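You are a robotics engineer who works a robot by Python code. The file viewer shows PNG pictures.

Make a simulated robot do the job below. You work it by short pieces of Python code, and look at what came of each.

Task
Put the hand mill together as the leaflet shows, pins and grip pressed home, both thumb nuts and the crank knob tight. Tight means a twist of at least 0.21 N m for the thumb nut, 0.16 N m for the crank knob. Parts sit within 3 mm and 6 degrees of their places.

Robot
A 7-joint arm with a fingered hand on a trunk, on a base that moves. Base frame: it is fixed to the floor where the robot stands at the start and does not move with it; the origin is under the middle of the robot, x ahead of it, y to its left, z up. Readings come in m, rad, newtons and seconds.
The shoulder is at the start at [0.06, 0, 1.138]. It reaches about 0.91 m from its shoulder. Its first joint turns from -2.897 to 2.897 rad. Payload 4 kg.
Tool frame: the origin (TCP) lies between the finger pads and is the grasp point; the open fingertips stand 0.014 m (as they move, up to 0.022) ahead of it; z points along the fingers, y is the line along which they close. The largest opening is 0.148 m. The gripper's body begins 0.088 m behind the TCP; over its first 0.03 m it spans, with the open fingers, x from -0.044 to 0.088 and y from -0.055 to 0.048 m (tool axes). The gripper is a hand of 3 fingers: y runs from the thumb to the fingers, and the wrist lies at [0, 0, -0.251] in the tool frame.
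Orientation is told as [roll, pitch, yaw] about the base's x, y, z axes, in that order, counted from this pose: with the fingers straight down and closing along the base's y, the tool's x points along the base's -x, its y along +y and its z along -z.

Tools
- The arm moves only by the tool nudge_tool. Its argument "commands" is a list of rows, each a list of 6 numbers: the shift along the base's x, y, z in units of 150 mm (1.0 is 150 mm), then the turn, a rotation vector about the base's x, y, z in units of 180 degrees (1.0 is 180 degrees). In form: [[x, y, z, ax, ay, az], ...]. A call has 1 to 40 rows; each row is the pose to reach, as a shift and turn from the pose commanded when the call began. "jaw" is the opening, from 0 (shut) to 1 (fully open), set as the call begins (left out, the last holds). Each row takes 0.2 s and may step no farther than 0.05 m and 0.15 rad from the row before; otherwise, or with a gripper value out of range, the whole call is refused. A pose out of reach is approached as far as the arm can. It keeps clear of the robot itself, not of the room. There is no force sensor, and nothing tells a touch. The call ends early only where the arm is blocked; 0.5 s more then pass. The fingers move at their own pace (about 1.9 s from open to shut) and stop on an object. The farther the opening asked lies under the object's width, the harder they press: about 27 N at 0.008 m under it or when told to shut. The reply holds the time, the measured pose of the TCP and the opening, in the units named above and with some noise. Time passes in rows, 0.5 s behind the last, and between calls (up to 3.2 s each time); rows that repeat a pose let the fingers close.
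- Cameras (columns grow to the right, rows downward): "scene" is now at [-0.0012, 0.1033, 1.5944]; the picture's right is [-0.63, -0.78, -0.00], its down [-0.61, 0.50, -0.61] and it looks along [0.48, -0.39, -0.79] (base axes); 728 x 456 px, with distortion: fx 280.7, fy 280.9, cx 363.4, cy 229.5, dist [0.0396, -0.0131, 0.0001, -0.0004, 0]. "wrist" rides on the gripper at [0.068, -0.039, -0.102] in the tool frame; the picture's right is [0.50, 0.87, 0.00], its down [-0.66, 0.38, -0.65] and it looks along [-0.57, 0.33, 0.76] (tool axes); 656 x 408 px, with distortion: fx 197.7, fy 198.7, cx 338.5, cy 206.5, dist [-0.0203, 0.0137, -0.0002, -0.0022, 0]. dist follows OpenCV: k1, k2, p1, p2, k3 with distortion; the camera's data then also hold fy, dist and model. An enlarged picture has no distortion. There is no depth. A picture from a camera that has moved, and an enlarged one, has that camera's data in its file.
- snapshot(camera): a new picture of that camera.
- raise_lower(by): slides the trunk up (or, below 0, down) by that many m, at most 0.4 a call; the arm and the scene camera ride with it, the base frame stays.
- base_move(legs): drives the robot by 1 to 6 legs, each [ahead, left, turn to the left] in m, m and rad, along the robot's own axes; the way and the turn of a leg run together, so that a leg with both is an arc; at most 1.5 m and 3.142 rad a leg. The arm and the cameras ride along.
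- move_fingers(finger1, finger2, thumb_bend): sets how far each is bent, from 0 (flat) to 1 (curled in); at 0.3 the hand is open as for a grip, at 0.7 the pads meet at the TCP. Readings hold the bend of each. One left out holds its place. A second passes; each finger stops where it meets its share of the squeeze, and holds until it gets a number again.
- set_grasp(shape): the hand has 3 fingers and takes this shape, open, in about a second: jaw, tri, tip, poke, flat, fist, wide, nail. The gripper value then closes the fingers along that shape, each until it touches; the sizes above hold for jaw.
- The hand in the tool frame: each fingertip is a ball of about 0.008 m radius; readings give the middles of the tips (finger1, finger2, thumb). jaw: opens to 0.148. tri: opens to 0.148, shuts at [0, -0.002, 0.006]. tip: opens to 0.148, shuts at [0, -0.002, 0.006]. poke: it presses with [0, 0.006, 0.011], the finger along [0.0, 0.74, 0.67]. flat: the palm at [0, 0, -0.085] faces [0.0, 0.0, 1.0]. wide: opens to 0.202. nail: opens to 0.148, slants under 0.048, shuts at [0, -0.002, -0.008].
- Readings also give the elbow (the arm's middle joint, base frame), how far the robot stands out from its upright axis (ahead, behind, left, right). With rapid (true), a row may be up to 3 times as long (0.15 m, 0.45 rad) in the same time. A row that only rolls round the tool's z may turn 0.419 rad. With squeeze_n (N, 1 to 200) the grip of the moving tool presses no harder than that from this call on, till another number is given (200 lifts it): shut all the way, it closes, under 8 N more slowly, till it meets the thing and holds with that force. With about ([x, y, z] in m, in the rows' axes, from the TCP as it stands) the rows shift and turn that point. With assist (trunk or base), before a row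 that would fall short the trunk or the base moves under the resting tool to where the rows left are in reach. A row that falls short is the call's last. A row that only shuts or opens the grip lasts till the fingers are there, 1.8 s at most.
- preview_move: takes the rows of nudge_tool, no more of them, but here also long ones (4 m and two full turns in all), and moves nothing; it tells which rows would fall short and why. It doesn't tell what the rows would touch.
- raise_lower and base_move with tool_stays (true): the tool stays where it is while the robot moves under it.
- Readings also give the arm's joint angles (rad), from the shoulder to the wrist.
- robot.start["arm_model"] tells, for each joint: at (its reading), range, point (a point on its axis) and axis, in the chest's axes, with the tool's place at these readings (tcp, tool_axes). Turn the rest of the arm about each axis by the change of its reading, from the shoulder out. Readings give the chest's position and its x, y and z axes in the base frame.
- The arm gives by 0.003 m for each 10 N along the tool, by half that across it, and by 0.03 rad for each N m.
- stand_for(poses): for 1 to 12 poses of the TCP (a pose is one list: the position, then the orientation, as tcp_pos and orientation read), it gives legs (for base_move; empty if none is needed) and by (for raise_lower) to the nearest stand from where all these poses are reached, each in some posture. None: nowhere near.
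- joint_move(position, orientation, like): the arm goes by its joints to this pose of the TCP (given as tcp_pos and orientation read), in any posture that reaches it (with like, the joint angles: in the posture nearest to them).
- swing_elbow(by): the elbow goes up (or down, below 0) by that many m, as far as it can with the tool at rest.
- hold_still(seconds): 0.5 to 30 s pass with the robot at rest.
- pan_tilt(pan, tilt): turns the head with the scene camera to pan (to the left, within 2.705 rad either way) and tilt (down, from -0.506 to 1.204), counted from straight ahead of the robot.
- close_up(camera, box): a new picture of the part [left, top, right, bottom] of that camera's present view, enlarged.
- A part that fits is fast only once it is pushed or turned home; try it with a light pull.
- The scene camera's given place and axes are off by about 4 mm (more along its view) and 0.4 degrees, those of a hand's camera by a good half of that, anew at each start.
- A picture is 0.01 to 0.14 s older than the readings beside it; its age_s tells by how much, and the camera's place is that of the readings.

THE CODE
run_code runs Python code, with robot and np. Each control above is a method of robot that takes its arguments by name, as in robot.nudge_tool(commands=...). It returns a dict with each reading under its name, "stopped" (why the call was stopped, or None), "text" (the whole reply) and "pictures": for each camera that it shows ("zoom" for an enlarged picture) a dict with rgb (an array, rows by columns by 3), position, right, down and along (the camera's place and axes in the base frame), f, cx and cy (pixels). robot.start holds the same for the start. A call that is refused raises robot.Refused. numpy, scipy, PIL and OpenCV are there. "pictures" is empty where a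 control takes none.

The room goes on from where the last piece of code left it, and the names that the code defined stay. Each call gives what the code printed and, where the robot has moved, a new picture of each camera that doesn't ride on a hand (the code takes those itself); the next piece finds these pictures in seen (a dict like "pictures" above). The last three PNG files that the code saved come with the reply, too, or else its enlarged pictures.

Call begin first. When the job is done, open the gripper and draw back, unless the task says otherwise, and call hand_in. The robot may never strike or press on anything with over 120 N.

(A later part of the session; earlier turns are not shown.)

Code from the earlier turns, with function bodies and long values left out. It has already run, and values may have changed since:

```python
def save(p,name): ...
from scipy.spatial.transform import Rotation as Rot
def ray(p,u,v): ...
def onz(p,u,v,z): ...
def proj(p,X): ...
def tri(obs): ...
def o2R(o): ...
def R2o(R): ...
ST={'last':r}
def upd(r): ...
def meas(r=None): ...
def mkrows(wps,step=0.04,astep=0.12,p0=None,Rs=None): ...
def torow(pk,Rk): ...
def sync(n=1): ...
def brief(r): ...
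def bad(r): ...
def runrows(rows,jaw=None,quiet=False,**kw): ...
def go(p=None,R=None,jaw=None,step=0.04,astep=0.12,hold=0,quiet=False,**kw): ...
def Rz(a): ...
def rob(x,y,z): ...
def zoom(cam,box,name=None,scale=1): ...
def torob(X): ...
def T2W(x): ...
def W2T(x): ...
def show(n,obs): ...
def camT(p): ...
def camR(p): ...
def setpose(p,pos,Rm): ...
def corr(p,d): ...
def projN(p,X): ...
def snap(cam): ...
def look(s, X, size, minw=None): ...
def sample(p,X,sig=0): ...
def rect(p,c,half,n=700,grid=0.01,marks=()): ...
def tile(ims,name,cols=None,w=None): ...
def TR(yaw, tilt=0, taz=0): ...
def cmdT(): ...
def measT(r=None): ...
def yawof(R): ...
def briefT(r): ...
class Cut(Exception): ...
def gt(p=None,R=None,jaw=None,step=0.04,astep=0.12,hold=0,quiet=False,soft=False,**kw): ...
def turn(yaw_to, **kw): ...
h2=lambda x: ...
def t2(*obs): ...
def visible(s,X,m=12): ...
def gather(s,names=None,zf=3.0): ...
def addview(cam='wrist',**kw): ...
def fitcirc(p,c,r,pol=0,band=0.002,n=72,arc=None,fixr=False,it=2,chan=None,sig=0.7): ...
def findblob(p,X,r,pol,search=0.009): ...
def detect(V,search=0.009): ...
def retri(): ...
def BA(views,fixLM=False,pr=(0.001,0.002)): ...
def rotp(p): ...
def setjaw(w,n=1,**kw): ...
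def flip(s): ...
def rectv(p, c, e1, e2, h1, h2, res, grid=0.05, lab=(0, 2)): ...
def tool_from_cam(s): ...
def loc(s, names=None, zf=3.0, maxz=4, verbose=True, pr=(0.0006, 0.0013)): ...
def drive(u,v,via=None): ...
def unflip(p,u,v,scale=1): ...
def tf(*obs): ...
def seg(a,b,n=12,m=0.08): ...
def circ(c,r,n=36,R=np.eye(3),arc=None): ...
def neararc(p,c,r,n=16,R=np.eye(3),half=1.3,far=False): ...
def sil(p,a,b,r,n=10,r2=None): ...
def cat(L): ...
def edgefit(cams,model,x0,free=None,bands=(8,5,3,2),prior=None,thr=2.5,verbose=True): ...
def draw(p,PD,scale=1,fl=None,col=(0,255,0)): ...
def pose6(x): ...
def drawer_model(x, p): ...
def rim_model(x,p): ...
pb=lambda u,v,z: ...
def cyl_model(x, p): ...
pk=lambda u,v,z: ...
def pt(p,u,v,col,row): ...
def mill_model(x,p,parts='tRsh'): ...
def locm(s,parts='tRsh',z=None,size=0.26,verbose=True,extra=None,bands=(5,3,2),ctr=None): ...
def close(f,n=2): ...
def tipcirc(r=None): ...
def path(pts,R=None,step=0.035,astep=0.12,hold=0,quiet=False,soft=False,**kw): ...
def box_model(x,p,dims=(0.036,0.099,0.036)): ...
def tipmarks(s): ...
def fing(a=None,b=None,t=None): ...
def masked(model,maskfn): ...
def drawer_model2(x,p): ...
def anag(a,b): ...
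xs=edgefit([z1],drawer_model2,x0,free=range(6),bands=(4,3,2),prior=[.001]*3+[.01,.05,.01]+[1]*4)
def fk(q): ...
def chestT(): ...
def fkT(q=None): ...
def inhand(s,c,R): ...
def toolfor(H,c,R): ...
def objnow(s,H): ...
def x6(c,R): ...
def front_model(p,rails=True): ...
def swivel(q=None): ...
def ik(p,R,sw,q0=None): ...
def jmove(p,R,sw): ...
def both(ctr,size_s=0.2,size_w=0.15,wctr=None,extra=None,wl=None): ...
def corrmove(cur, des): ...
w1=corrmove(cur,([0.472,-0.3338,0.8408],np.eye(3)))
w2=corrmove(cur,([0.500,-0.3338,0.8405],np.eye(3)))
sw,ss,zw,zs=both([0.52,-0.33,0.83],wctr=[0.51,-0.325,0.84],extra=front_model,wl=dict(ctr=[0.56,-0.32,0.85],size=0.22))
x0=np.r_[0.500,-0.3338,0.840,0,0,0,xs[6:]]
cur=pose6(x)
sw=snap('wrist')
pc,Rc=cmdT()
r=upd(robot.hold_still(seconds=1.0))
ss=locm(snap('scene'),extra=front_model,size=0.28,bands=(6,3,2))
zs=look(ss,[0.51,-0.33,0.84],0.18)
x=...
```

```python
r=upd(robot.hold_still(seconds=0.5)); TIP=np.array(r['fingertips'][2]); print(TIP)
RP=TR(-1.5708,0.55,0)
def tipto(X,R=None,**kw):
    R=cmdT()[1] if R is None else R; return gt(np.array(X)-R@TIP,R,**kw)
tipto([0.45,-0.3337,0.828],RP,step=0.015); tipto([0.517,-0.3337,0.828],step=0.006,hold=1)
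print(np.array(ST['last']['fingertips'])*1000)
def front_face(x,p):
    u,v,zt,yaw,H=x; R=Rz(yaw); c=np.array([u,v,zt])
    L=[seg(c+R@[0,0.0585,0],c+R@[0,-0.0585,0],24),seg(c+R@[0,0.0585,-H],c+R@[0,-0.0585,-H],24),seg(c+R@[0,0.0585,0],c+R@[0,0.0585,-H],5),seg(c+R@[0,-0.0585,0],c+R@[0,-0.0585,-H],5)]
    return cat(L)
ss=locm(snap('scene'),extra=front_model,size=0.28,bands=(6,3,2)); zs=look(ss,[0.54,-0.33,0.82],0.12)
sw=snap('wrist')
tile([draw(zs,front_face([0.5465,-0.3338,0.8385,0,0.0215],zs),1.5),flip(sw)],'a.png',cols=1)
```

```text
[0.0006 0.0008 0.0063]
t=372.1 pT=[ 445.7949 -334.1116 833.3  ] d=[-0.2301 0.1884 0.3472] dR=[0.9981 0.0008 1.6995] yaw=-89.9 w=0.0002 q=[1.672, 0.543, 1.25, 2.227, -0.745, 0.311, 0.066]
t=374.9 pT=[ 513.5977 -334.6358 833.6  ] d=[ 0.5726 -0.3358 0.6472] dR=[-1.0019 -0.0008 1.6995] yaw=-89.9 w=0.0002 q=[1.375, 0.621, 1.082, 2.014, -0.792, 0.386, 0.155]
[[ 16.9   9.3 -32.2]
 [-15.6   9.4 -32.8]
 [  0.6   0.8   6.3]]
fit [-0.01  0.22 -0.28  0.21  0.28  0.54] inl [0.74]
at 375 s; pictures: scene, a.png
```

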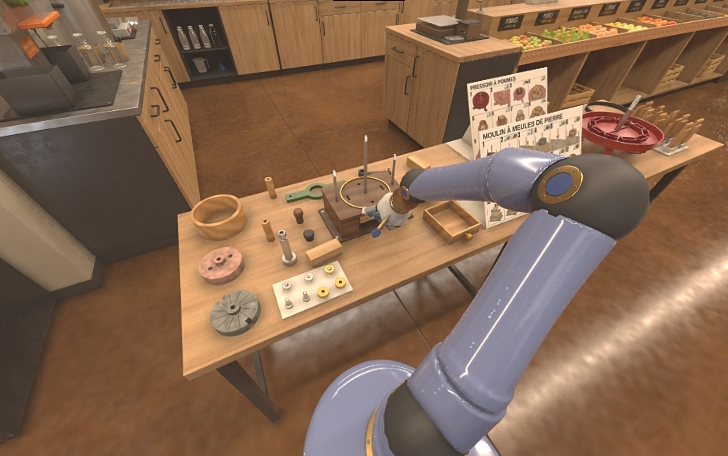

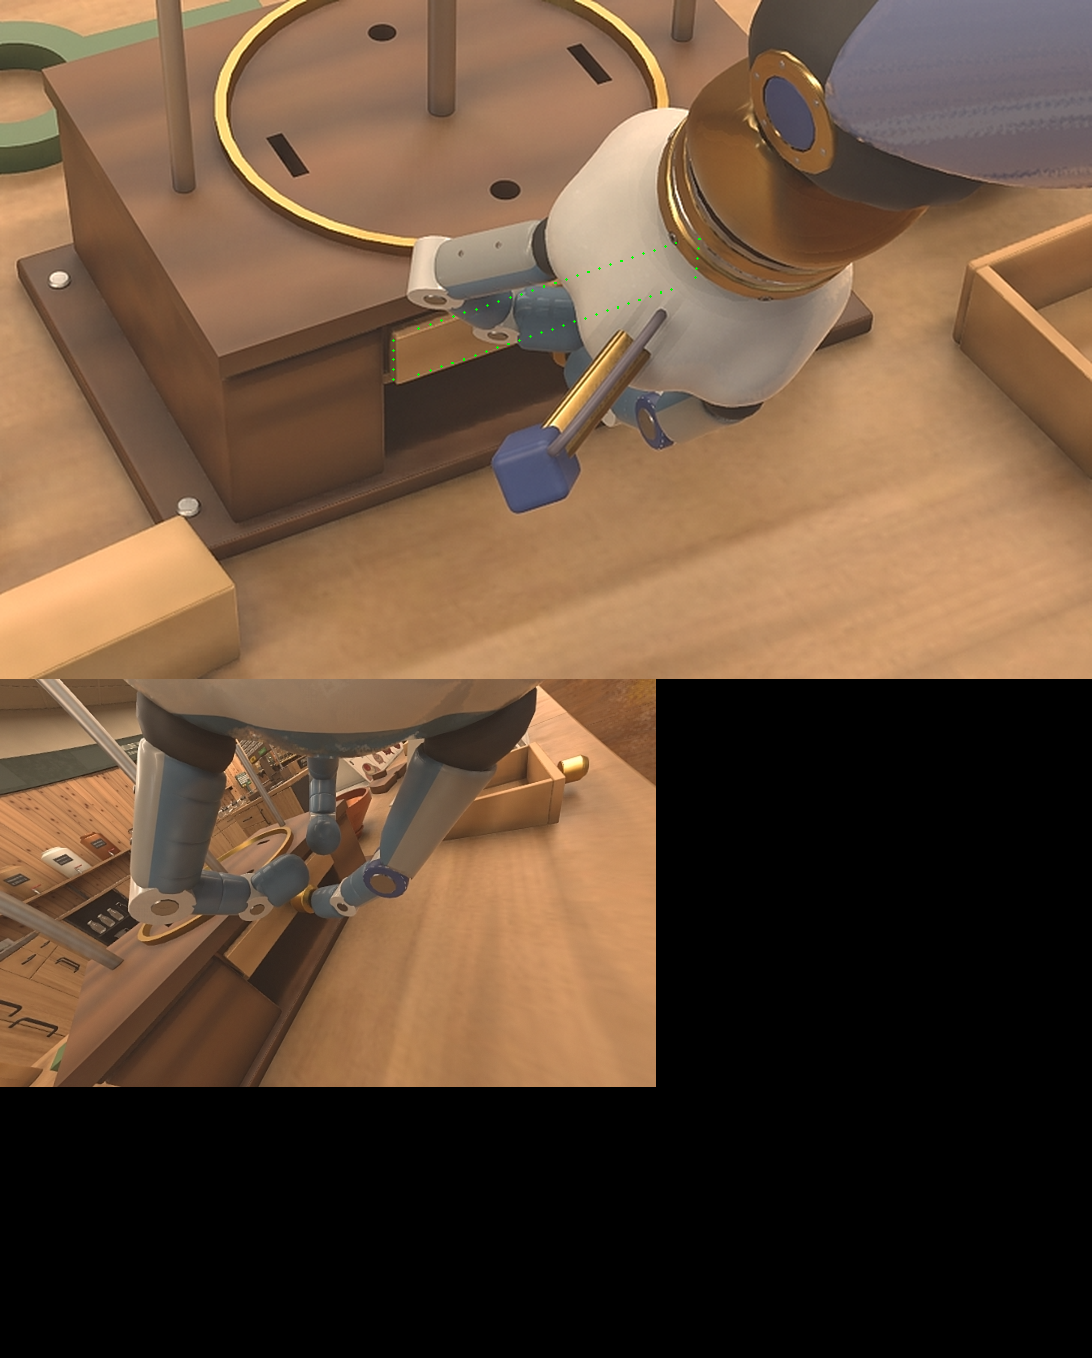

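```python
def front_left(x,p):
    u,v,zt,yaw,H=x; c=np.array([u,v,zt])
    return cat([seg(c+[0,0.0585,-H],c+[0,0.03,-H],14),seg(c+[0,0.0585,0],c+[0,0.0585,-H],6)])
ims=[];uu=0.5465
for ut in(0.521,0.524,0.527,0.530):
    r=tipto([ut,-0.3337,0.828],step=0.003,hold=1)
    s_=setpose(snap('scene'),ss['position'],camR(ss)); zs=look(s_,[0.55,-0.30,0.82],0.05)
    xx=edgefit([zs],front_left,[uu+0.002,-0.3335,0.8385,0,0.0215],free=[0,1],bands=(5,3,2)); uu=xx[0]
    print(ut,np.array(r['fingertips'][2])*1000); ims.append(draw(zs,front_left(xx,zs)))
tile(ims,'a.png',cols=2)
```

```text
t=375.6 pT=[ 518.3907 -334.2937 832.1  ] d=[ 1.3656 0.0063 -0.8528] dR=[0.9981 0.0008 1.6995] yaw=-89.9 w=0.0002 q=[1.361, 0.627, 1.07, 2.005, -0.798, 0.386, 0.159]
fit [ 548.33 -333.88  838.5     0.     21.5 ] inl [0.95]
0.521 [0.6 0.8 6.3]
t=376.1 pT=[ 519.9576 -334.6742 832.6  ] d=[-0.0675 -0.3742 -0.3528] dR=[-1.0019 -0.0008 1.6995] yaw=-89.9 w=0.0002 q=[1.349, 0.632, 1.063, 1.995, -0.799, 0.389, 0.159]
fit [ 551.46 -334.26  838.5     0.     21.5 ] inl [0.9]
0.524 [0.6 0.8 6.3]
t=376.5 pT=[ 523.7659 -335.9692 831.5  ] d=[ 0.7408 -1.6692 -1.4528] dR=[-1.0019 -0.0008 1.6995] yaw=-89.9 w=0.0002 q=[1.34, 0.635, 1.059, 1.988, -0.799, 0.391, 0.161]
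fit [ 553.35 -334.12  838.5     0.     21.5 ] inl [0.95]
0.527 [0.6 0.8 6.3]
t=377.0 pT=[ 523.6124 -335.0768 831.4  ] d=[-2.4126 -0.7768 -1.5528] dR=[-1.0019 -0.0008 1.6995] yaw=-89.9 w=0.0002 q=[1.335, 0.637, 1.056, 1.981, -0.799, 0.394, 0.162]
fit [ 553.7  -334.08  838.5     0.     21.5 ] inl [1.0]
0.53 [-0.3 -0.8  6.7]
at 377 s; pictures: scene, a.png
```

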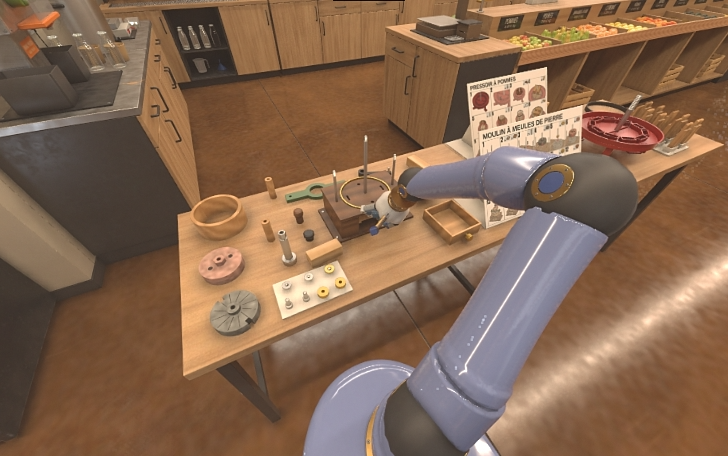

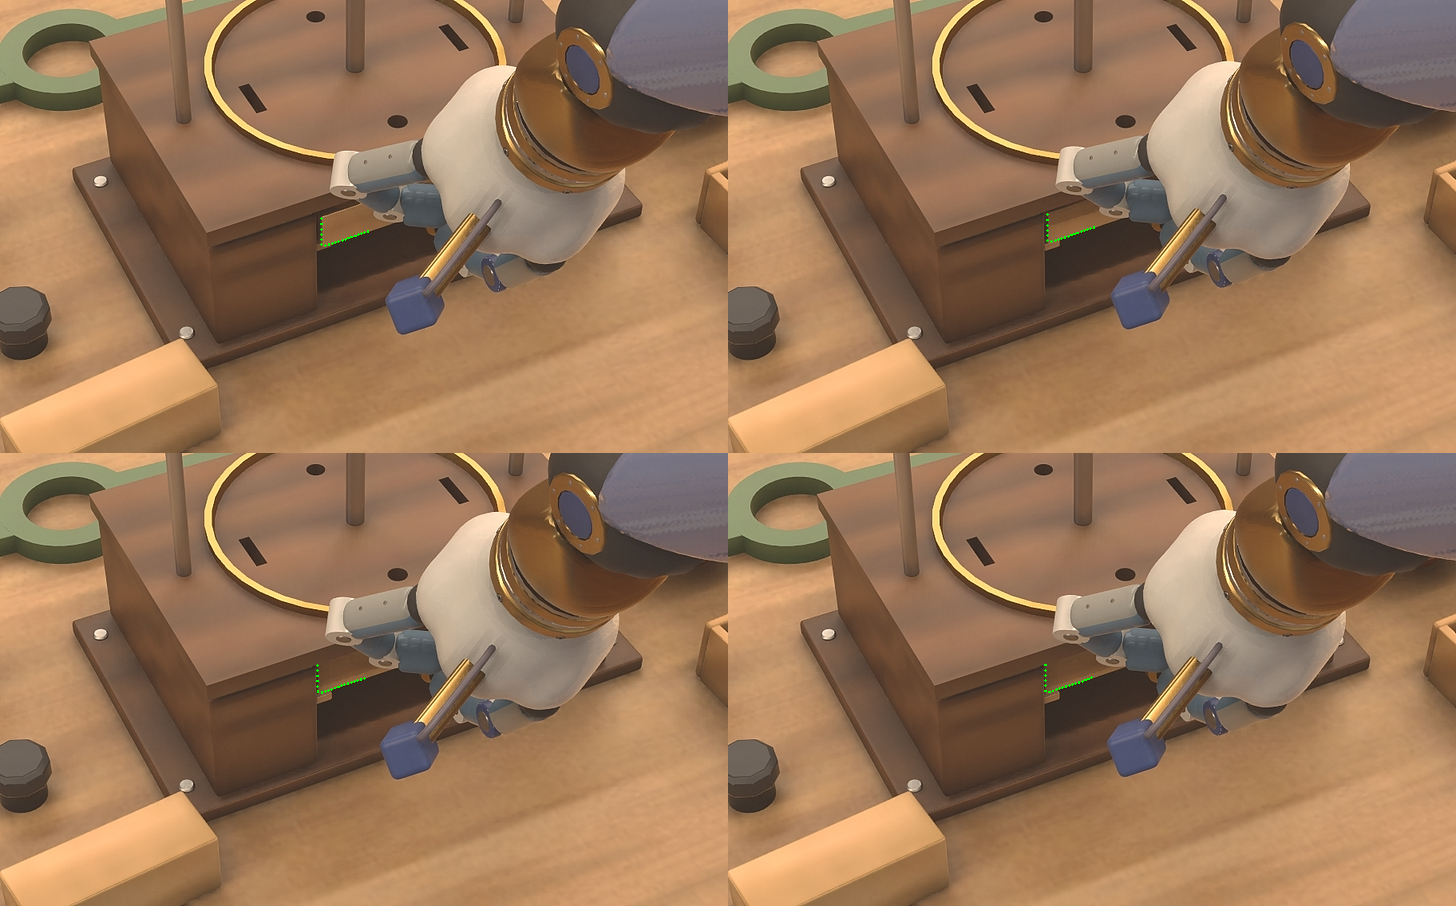

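```python
tipto([0.49,-0.3337,0.83],step=0.01); tipto([0.43,-0.3337,0.90]); 
r=upd(robot.set_grasp(shape='jaw'))
gt([0.40,-0.36,0.92],TR(-1.5708))
drive(-0.03,-0.30)
yd=0.0534; nd=np.array([np.cos(yd),np.sin(yd),0]); FD=np.array([0.4644,-0.561,0.7995]); 
PD=FD+nd*(-0.068+0.0055); PD[2]=0.789
fing(0.27,0.27,0.49)
gt([PD[0],PD[1]+0.02,0.90],TR(-1.5708+yd)); gt(PD+[0,0,0.045],step=0.015,hold=1); print(swivel(),fkT()[2][3:6])
s=snap('wrist'); pt_,Rt_=tool_from_cam(s); print(pt_)
tile([flip(s),rect(s,[0.45,-0.58,0.7995],0.10,750,0.01,tipmarks(s))],'a.png')
```

```text
t=378.4 pT=[ 486.9644 -335.0347 833.9  ] d=[ 0.9394 -0.7347 -1.0528] dR=[ 0.0018 -2.   3.6995] yaw=-89.8 w=0.0002 q=[1.491, 0.588, 1.147, 2.103, -0.791, 0.354, 0.138]
t=379.4 pT=[ 425.5383 -335.689  904.2  ] d=[-0.4868 -1.389 -0.7528] dR=[-1.0019 -0.0019 3.6995] yaw=-89.8 w=0.0002 q=[2.0, 0.557, 1.642, 2.183, -0.613, 0.545, -0.038]
t=381.7 pT=[ 400.2184 -360.4798 920.3  ] d=[ 0.2184 -0.4798 0.3  ] dR=[-0.0012 -1.   -2.3  ] yaw=-90.1 w=0.1475 q=[1.496, 0.571, 1.3, 1.733, -0.572, 1.288, -0.065]
robot [-0.0297 -0.2988  0.9533] head 0.004070140345826534 None t=383.3 pT=[ 397.858 -525.0856 921.  ] d=[0. 0. 0.] dR=[0. 0. 0.] yaw=-89.8 w=0.1475 q=[1.496, 0.569, 1.3, 1.735, -0.572, 1.286, -0.065]
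bend [0.27, 0.27, 0.33] [[73.9, 41.8, 4.5], [-74.8, 43.4, 4.1], [0.2, -66.6, 9.2]]
t=385.3 pT=[ 403.7351 -545.4547 900.4  ] d=[ 1.746 -1.1188 0.4  ] dR=[-2.9957 -0.1606 0.3  ] yaw=-86.9 w=0.1107 q=[1.466, 0.63, 1.251, 1.714, -0.628, 1.269, -0.12]
t=386.7 pT=[ 403.2781 -565.1535 833.5  ] d=[ 1.289 -0.8176 -0.5  ] dR=[1.888 2.1061 2.302 ] yaw=-86.8 w=0.0981 q=[1.426, 0.733, 1.148, 1.766, -0.735, 1.145, -0.094]
-39.39470138677611 [[ 0.0985 -0.5269  1.1938]
 [ 0.2029 -0.5554  1.1757]
 [ 0.4029 -0.563   1.0847]]
[ 0.402  -0.5647  0.832 ]
at 387 s; pictures: scene, a.png
```

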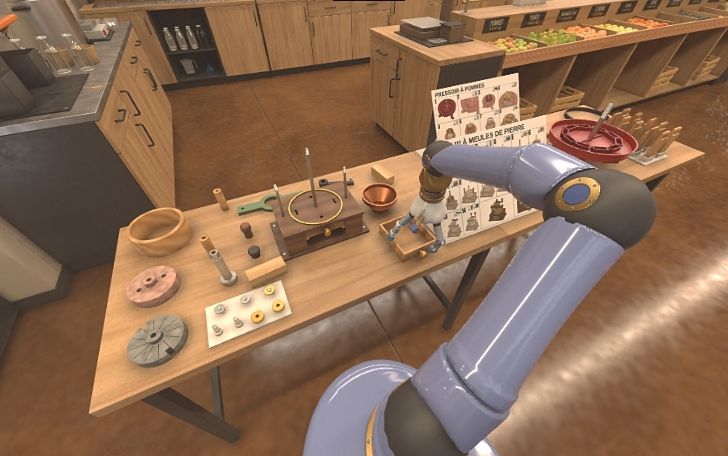

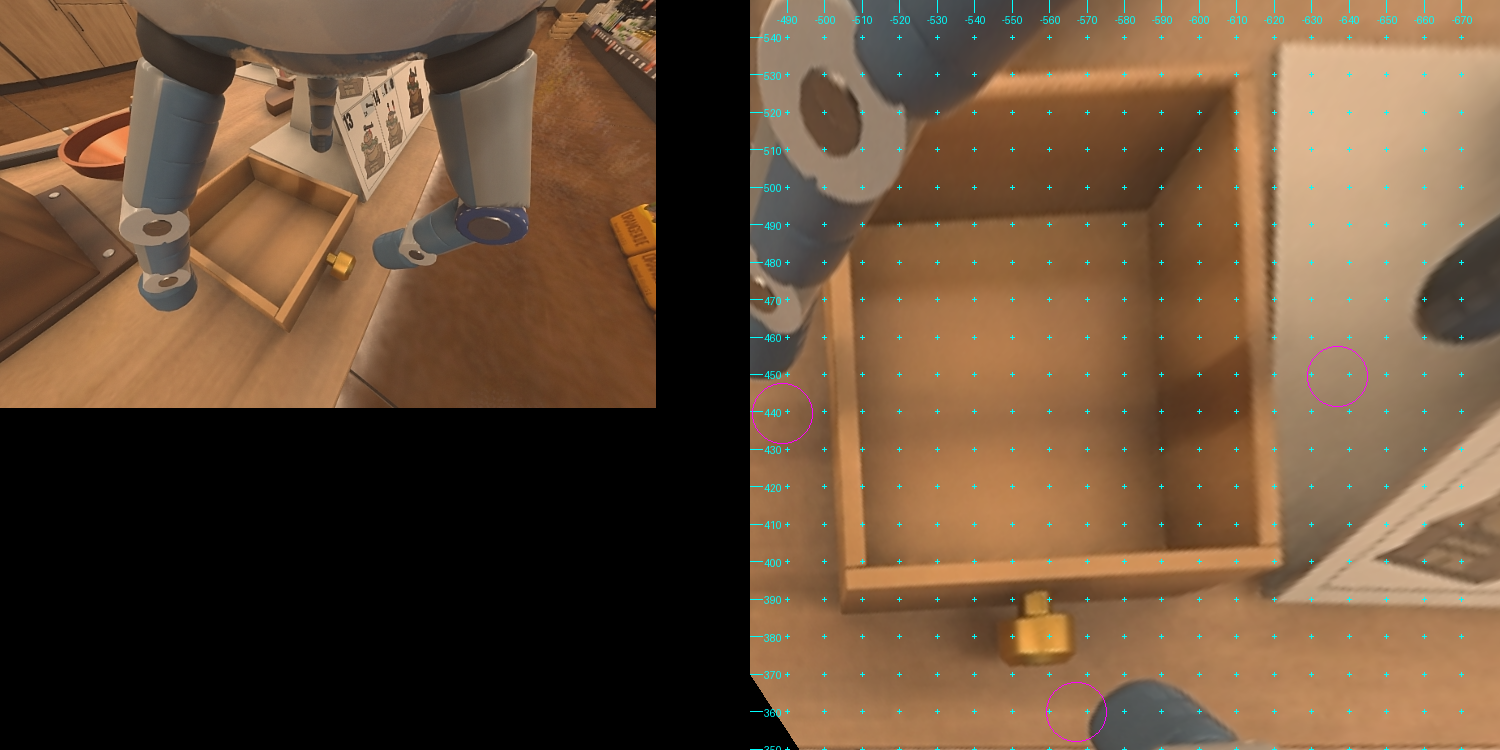

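```python
gt(PD+[0,0.0008,0],step=0.008,hold=1,squeeze_n=20)
fing(0.45,0.45); fing(t=0.54); fing(t=0.562)
s0=snap('wrist'); p0_,R0_=tool_from_cam(s0); z0=look(s0,FD+[-0.01,0.01,0],0.15)
gt(PD+[0,0.002,0.03],step=0.006,hold=1); print(np.array(ST['last']['fingertips'])*1000)
s1=snap('wrist'); p1_,R1_=tool_from_cam(s1); z1=look(s1,p1_+R1_@R0_.T@(FD+[-0.01,0.01,0]-p0_),0.15)
xf0=edgefit([z0],drawer_model2,[*FD,0,0,yd,0.136,0.117,0.0055,0.04],free=[0,1,2,5,9],bands=(5,3,2),prior=[.01]*3+[.1]*3+[1]*4)
tile([anag(z0,z1),draw(z0,drawer_model2(xf0,z0))],'a.png')
```

```text
t=388.3 pT=[ 400.4583 -563.6773 789.3  ] d=[-1.5308 -0.1414 0.3  ] dR=[-0.109 1.997 2.3 ] yaw=-86.8 w=0.0984 q=[1.386, 0.782, 1.07, 1.815, -0.794, 1.047, -0.052]
bend [0.33, 0.35, 0.49] [[67.3, 36.7, 7.5], [-64.3, 36.1, 7.2], [-0.2, -43.6, 5.5]]
bend [0.33, 0.35, 0.54] [[67.3, 36.7, 7.5], [-64.3, 36.1, 7.2], [0.3, -36.8, 5.4]]
bend [0.32, 0.34, 0.58] [[67.1, 39.6, 5.3], [-63.5, 36.5, 6.8], [0.2, -26.0, 4.2]]
t=393.0 pT=[ 403.4627 -562.186  817.2  ] d=[ 1.4736 0.1499 -1.8  ] dR=[-0.1621 2.9956 1.3  ] yaw=-86.9 w=0.0768 q=[1.41, 0.749, 1.122, 1.787, -0.756, 1.11, -0.075]
[[ 67.1  39.6   5.3]
 [-63.5  36.5   6.8]
 [ -0.5 -24.2   2.6]]
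fit [ 464.69 -560.35  800.96    0.      0.     50.54  136.    117.      5.5    40.68] inl [0.33]
at 393 s; pictures: scene, a.png
```

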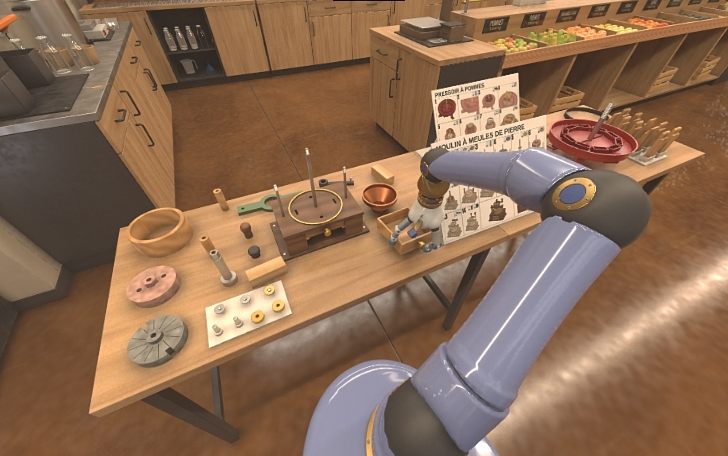

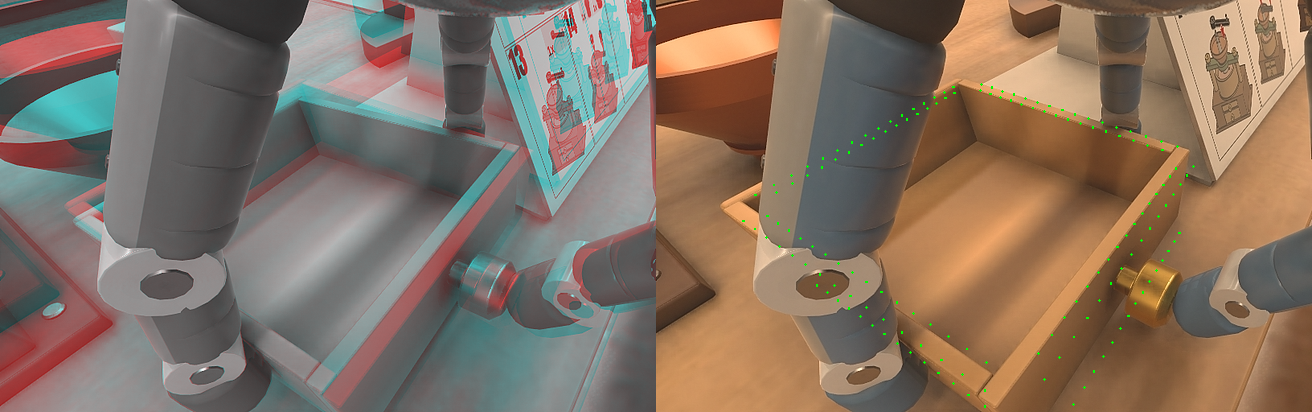

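```python
path([[0.385,-0.555,0.83],([0.375,-0.45,0.83],TR(-1.5708,0.05,0)),([0.375,-0.334,0.82],TR(-1.5708,0.1,0))],step=0.025)
r=upd(robot.base_move(legs=[[0,0.12,0]],tool_stays=True))
sw,ss,zw,zs=both([0.47,-0.33,0.81],size_s=0.22,wctr=[0.44,-0.325,0.83],extra=front_model,wl=dict(ctr=[0.56,-0.32,0.85],size=0.22))
pt_,Rt_=tool_from_cam(sw); print(pt_,np.array(r['fingertips'])*1000)
x0=np.r_[pt_[0]+0.071,-0.334,pt_[2]+0.014,0,0.02,0,0.136,0.117,0.0055,0.0405]
xf=edgefit([zw,zs],drawer_model2,x0,free=[0,1,2,3,4,5],bands=(8,6,4,3,2),prior=[.005]*3+[.03,.08,.03]+[1]*4)
tile([draw(zs,drawer_model2(xf,zs),1.5),draw(zw,drawer_model2(xf,zw),1.5)],'a.png',cols=1)
```

```text
t=395.7 pT=[ 374.4353 -333.8851 817.9  ] d=[-0.5647 0.1149 -2.1  ] dR=[ 0.991 -4.0021 -4.302 ] yaw=-90.2 w=0.0769 q=[1.297, 0.393, 1.344, 2.292, -0.59, 0.737, 0.456]
fit [-0.41  0.28 -1.08 -0.26 -0.56  0.51] inl [0.36]
fit [-0.43  0.51 -0.11 -0.04 -0.05  0.67] inl [0.82]
[ 0.374  -0.3384  0.8166] [[ 67.1  39.6   5.3]
 [-63.5  36.5   6.8]
 [ -0.1 -23.6   3.2]]
fit [ 447.3  -336.37  830.43    8.88   -5.92    0.15  136.    117.      5.5    40.5 ] inl [0.47, 0.56]
at 399 s; pictures: scene, a.png
```

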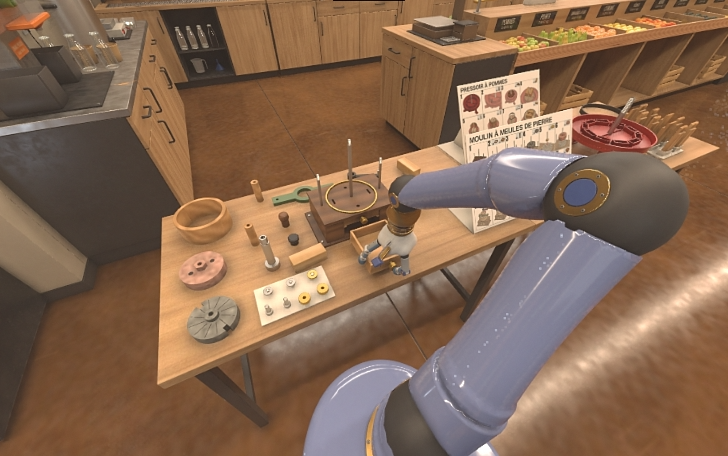

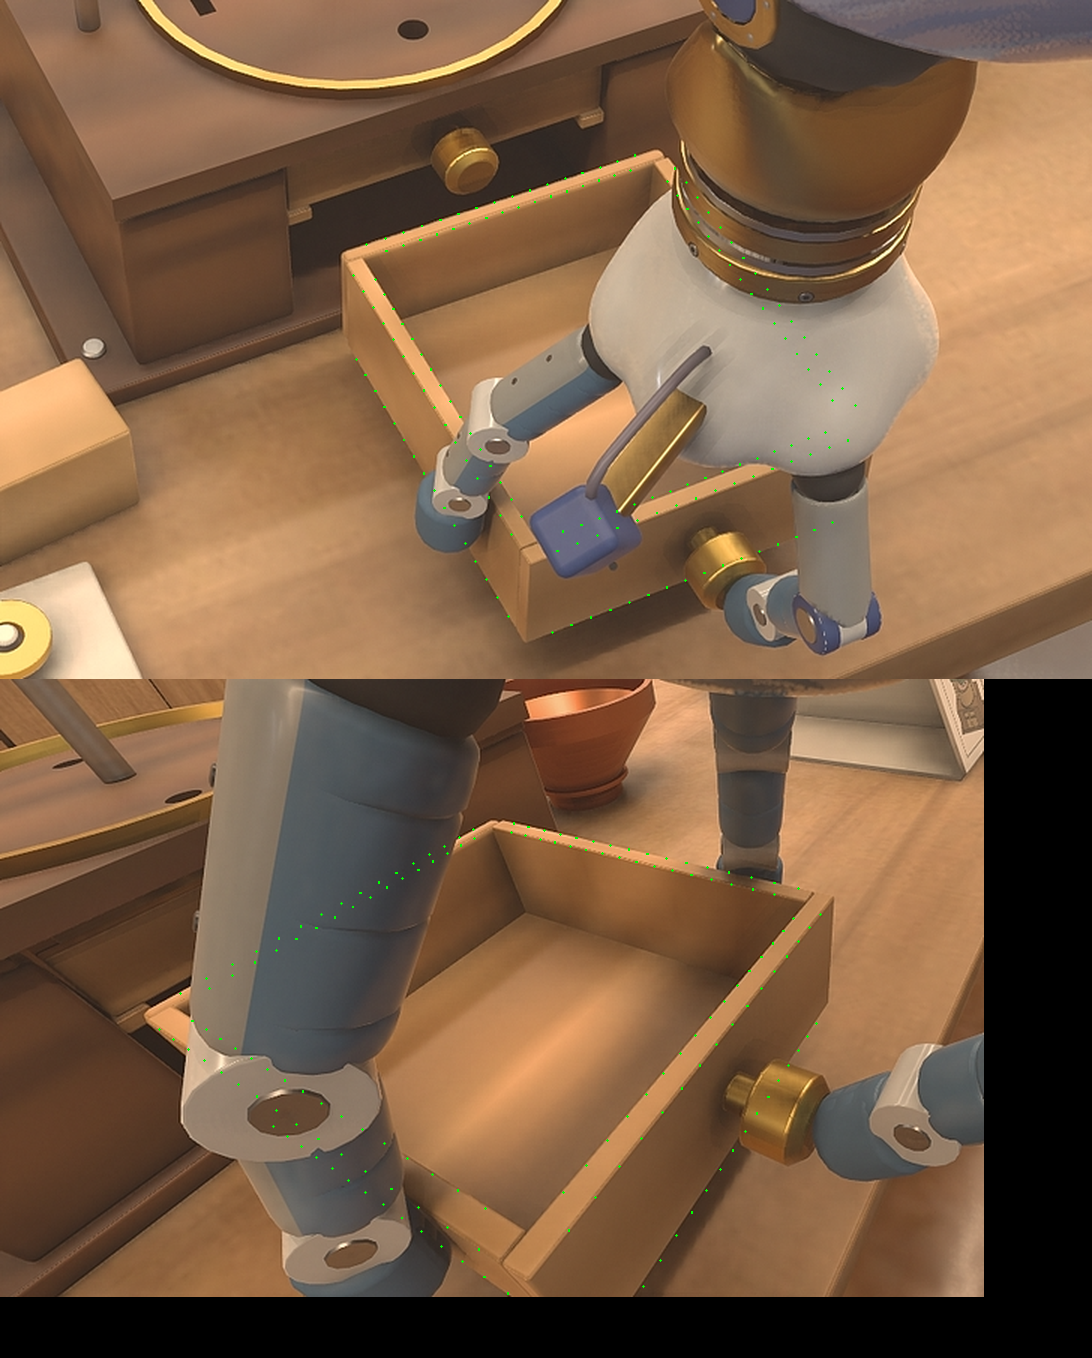

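```python
cur=pose6(xf)
path([corrmove(cur,([0.450,-0.3338,0.8105],np.eye(3))),corrmove(cur,([0.476,-0.3338,0.8103],np.eye(3)))],step=0.01,hold=1)
sw,ss,zw,zs=both([0.49,-0.33,0.80],size_s=0.2,wctr=[0.47,-0.325,0.81],extra=front_model,wl=dict(ctr=[0.56,-0.32,0.85],size=0.22))
x0=np.r_[0.476,-0.3338,0.8103,0,0.0,0,0.136,0.117,0.0055,0.0405]
xf=edgefit([zw,zs],drawer_model2,x0,free=[0,1,2,3,4,5],bands=(6,4,3,2),prior=[.005]*3+[.03,.08,.03]+[1]*4)
tile([draw(zs,drawer_model2(xf,zs),2)],'a.png',cols=1)
```

```text
t=399.9 pT=[ 403.4375 -335.925  798.3  ] d=[-0.2005 -4.4154 -1.9746] dR=[-0.118  3.0808 -2.2016] yaw=-90.1 w=0.0768 q=[1.326, 0.586, 1.134, 2.1, -0.737, 0.813, 0.246]
fit [-0.47  0.15 -1.83  0.2   1.1   0.07] inl [0.21]
fit [-0.03  0.21 -0.26  0.26  0.26  0.31] inl [0.81]
fit [ 477.09 -334.19  808.56    1.16    9.13   -1.18  136.    117.      5.5    40.5 ] inl [0.43, 0.51]
at 400 s; pictures: scene, a.png
```

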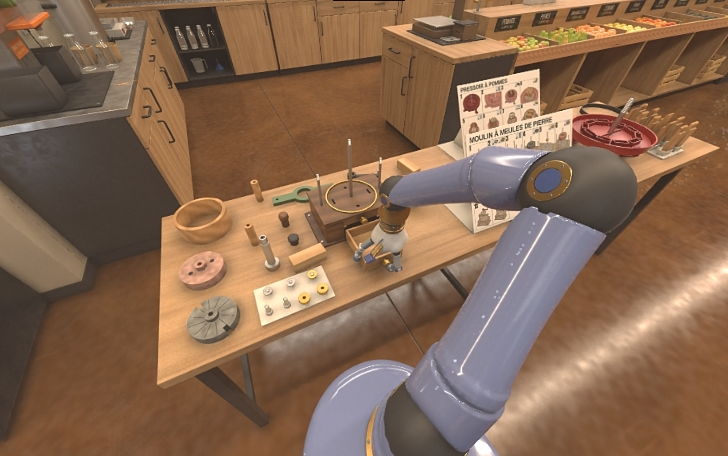

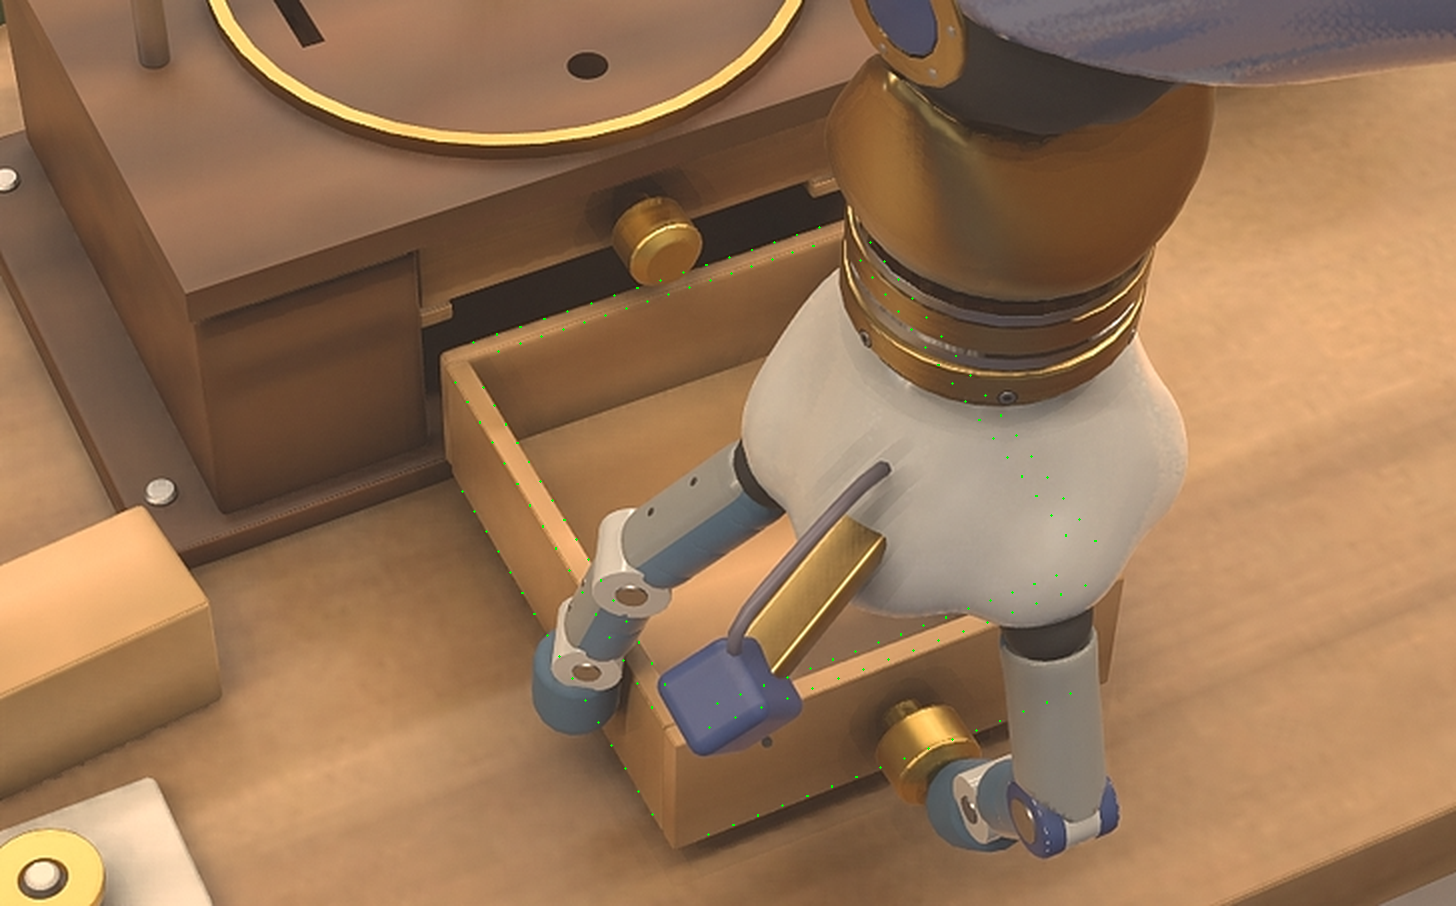

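```python
cur=pose6(xf); I3=np.eye(3)
path([corrmove(cur,([0.477,-0.3338,0.8108],I3)),corrmove(cur,([0.477,-0.3338,0.8108],I3)),corrmove(cur,([0.483,-0.3338,0.8105],I3)),corrmove(cur,([0.484,-0.3338,0.8092],I3)),corrmove(cur,([0.505,-0.3338,0.8090],I3))],step=0.005,hold=1)
sw,ss,zw,zs=both([0.51,-0.33,0.80],size_s=0.2,wctr=[0.50,-0.325,0.81],extra=front_model,wl=dict(ctr=[0.56,-0.32,0.85],size=0.22))
x0=np.r_[0.505,-0.3338,0.809,0,0.0,0,0.136,0.117,0.0055,0.0405]
xf=edgefit([zw,zs],drawer_model2,x0,free=[0,1,2,3,4,5],bands=(6,4,3,2),prior=[.005]*3+[.03,.08,.03]+[1]*4)
tile([draw(zs,drawer_model2(xf,zs),1.5)],'a.png',cols=1); print(np.array(ST['last']['fingertips'])*1000)
```

```text
t=402.2 pT=[ 431.5009 -336.1542 796.6  ] d=[-0.1249 -4.9429 -3.4454] dR=[-2.9478 6.2139 -6.3349] yaw=-90.3 w=0.0768 q=[1.23, 0.632, 1.082, 2.011, -0.754, 0.845, 0.265]
fit [-0.25 -0.11 -0.21  0.78 -0.61 -0.38] inl [0.26]
fit [-0.31  0.34 -0.09  0.05  0.12  0.41] inl [0.71]
fit [ 504.08 -334.08  808.94   -5.41   -3.53    0.91  136.    117.      5.5    40.5 ] inl [0.49, 0.41]
[[ 67.1  39.6   5.3]
 [-63.5  36.5   6.8]
 [ -0.1 -23.6   3.2]]
at 402 s; pictures: scene, a.png
```

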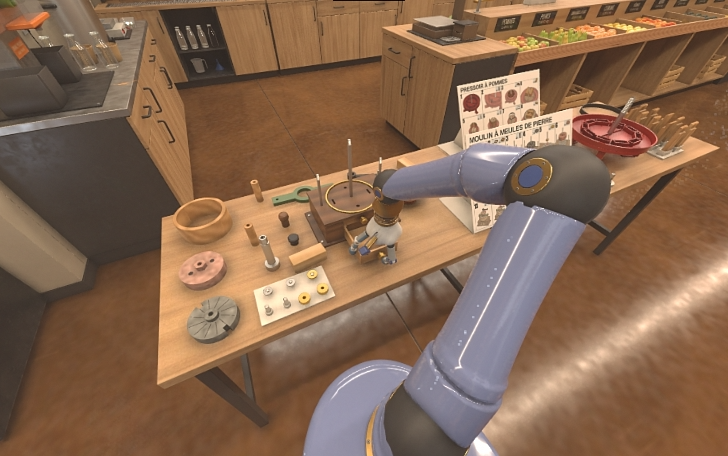

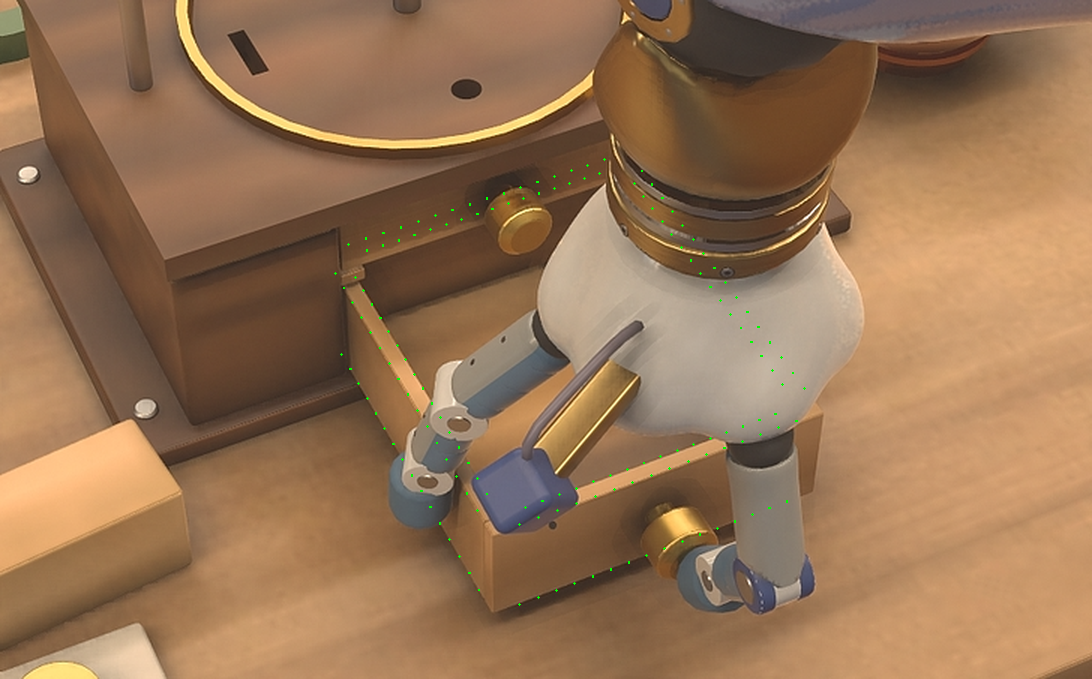

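```python
cur=pose6(xf)
path([corrmove(cur,([0.566,-0.3338,0.8088],Rot.from_rotvec([-0.002,-0.002,0]).as_matrix()))],step=0.006,hold=1)
fing(0.28,0.29,0.54)
pc,Rc=cmdT()
gt(pc+[-0.012,0,0.0],step=0.006); gt(pc+[-0.025,0,0.06],step=0.012)
gt([0.42,-0.336,0.87],RP)
r=upd(robot.set_grasp(shape='poke')); r=upd(robot.hold_still(seconds=1.5)); TIP=np.array(r['fingertips'][2]); print(TIP)
tipto([0.44,-0.331,0.7905],RP,step=0.015,hold=1)
ss=locm(snap('scene'),extra=front_model,size=0.28,bands=(6,3,2)); zs=look(ss,[0.50,-0.33,0.80],0.16)
sw=locm(snap('wrist'),extra=front_model,ctr=[0.56,-0.32,0.85],size=0.22); pt_,Rt_=tool_from_cam(sw); print('tip',pt_+Rt_@TIP)
tile([draw(zs,front_face([0.498,-0.3338,0.8085,0,0.0405],zs),1),flip(sw)],'a.png')
```

```text
t=405.0 pT=[ 492.2101 -334.4579 795.7  ] d=[-1.3244 -3.6233 -4.3214] dR=[-4.3613 3.6992 -5.3989] yaw=-90.3 w=0.0767 q=[1.056, 0.756, 1.018, 1.785, -0.785, 0.948, 0.279]
bend [0.29, 0.25, 0.54] [[72.7, 41.6, 4.5], [-75.9, 44.1, 4.0], [0.2, -33.9, 4.9]]
t=407.0 pT=[ 481.29  -334.4863 797.4  ] d=[-0.2445 -3.6517 -2.6214] dR=[-1.3696 0.6908 -4.3714] yaw=-90.2 w=0.0914 q=[1.089, 0.73, 1.03, 1.829, -0.775, 0.925, 0.276]
t=408.7 pT=[ 469.1189 -334.1471 857.8  ] d=[ 0.5844 -3.3125 -2.2214] dR=[-1.3696 0.6908 -4.3714] yaw=-90.2 w=0.0914 q=[1.196, 0.625, 1.154, 1.813, -0.661, 1.035, 0.199]
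t=409.9 pT=[ 419.5057 -340.0315 869.  ] d=[-0.4943 -4.0315 -1.  ] dR=[-0.0019 -0.   0.6995] yaw=-90.0 w=0.0913 q=[1.932, 0.44, 1.585, 2.332, -0.637, 0.353, 0.094]
[ 0.0003 -0.0009  0.0063]
t=414.6 pT=[ 436.3475 -335.2762 795.4  ] d=[-1.1268 -3.9762 -0.9413] dR=[ 0.9989 -0.9992 1.699 ] yaw=-89.9 w=0.0 q=[1.321, 0.394, 0.909, 2.358, -0.778, 0.059, 0.244]
fit [-0.14  0.29 -0.29  0.27  0.13  0.41] inl [0.86]
fit [ 0.4   0.44 -0.19 -0.36 -0.46  0.91] inl [0.41]
tip [ 0.4391 -0.3343  0.7884]
at 415 s; pictures: scene, a.png
```

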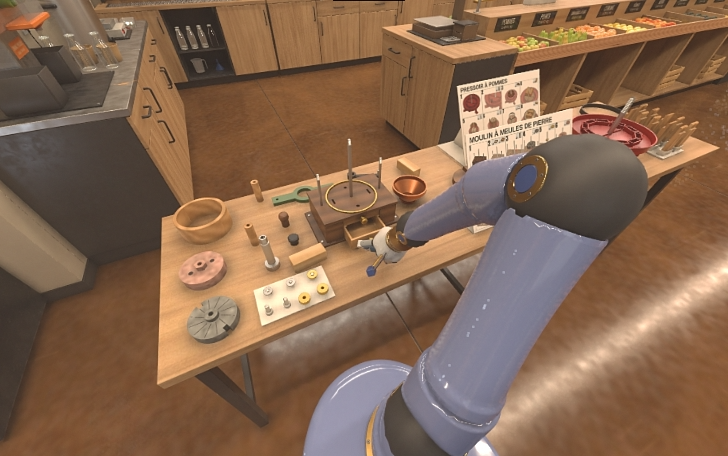

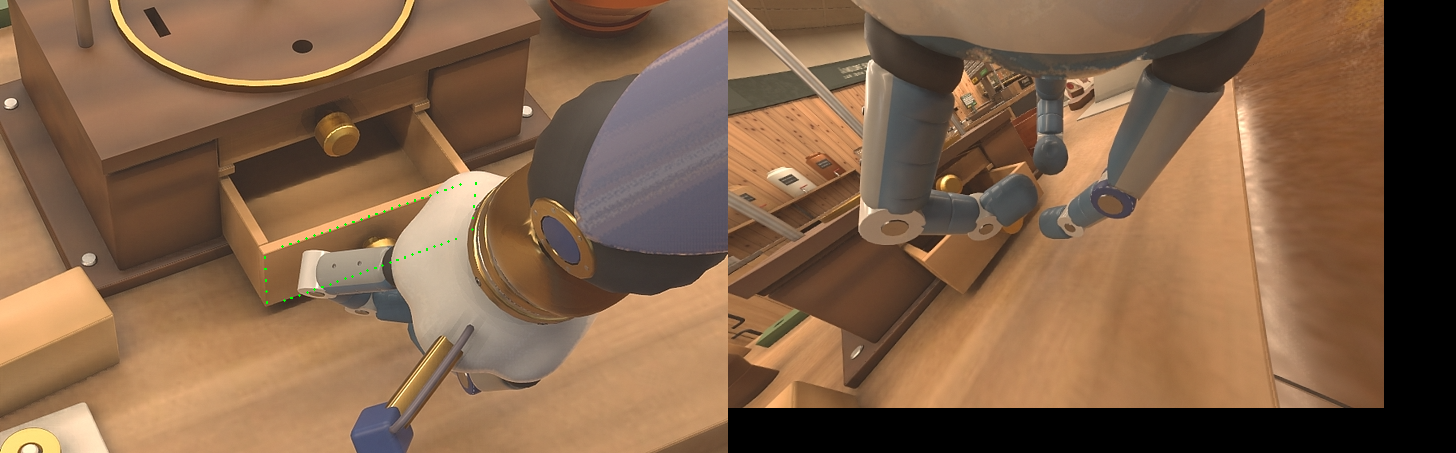

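```python
tipto([0.52,-0.331,0.7905],step=0.006,hold=1)
ims=[];uu=0.546
for ut in(0.524,0.528,0.531):
    r=tipto([ut,-0.331,0.7905],step=0.003,hold=1)
    s_=setpose(snap('scene'),ss['position'],camR(ss)); zs=look(s_,[0.55,-0.30,0.80],0.05)
    xx=edgefit([zs],front_left,[uu+0.003,-0.3335,0.8085,0,0.0405],free=[0,1],bands=(5,3,2)); uu=xx[0]
    print(ut,np.array(r['fingertips'][2])*1000)
tipto([0.49,-0.331,0.7925],step=0.01); tipto([0.44,-0.331,0.87]); gt([0.40,-0.42,0.92],TR(-1.5708))
r=upd(robot.set_grasp(shape='jaw'))
ss=locm(snap('scene'),extra=front_model,size=0.28,bands=(6,3,2)); zs=look(ss,[0.55,-0.334,0.81],0.12)
tile([zs],'a.png',w=1456)
```

```text
t=417.9 pT=[ 517.2803 -335.1345 794.6  ] d=[-0.1941 -3.8345 -1.7413] dR=[ 1.9994 1.9987 -1.2985] yaw=-90.1 w=0.0 q=[1.031, 0.524, 0.744, 2.103, -0.773, 0.171, 0.291]
t=418.7 pT=[ 521.676 -335.2192 794.1  ] d=[ 0.2017 -3.9192 -2.2413] dR=[1.9974 2.0007 0.7015] yaw=-90.0 w=0.0 q=[1.028, 0.539, 0.752, 2.087, -0.815, 0.182, 0.33]
fit [ 548.49 -333.31  808.5     0.     40.5 ] inl [0.85]
0.524 [ 0.3 -0.9  6.3]
t=419.5 pT=[ 524.7821 -335.8842 794.9  ] d=[-0.6922 -4.5842 -1.4413] dR=[ 1.9994 1.9987 -1.2985] yaw=-90.1 w=0.0 q=[1.023, 0.545, 0.75, 2.077, -0.812, 0.188, 0.328]
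fit [ 548.48 -330.98  808.5     0.     40.5 ] inl [0.8]
0.528 [ 0.  -0.7  6.7]
t=420.2 pT=[ 526.5005 -336.4292 794.7  ] d=[-1.9738 -5.1292 -1.6413] dR=[ 2.   2.9987 -1.2975] yaw=-90.1 w=0.0 q=[1.019, 0.55, 0.749, 2.07, -0.812, 0.194, 0.328]
fit [ 548.57 -331.19  808.5     0.     40.5 ] inl [0.85]
0.531 [ 0.  -1.6  6.1]
t=421.6 pT=[ 484.3296 -336.0031 797.  ] d=[-3.1447 -4.7031 -1.3413] dR=[ 1.9981 -0.0003 -0.3005] yaw=-90.0 w=0.0 q=[1.141, 0.469, 0.806, 2.208, -0.791, 0.127, 0.29]
t=422.8 pT=[ 435.891 -334.0549 873.9  ] d=[-1.5833 -2.7549 -1.9413] dR=[-1.0018 1.0002 -0.301 ] yaw=-90.0 w=0.0 q=[1.833, 0.408, 1.515, 2.283, -0.567, 0.358, 0.059]
t=424.4 pT=[ 399.4907 -423.9699 916.4  ] d=[-0.5093 -3.9699 -3.6  ] dR=[ 1.   -0.0012 -2.3  ] yaw=-90.1 w=0.0 q=[1.478, 0.576, 1.246, 1.709, -0.569, 1.279, -0.099]
fit [-0.17  0.28 -0.28  0.22  0.07  0.44] inl [0.87]
at 425 s; pictures: scene, a.png
```

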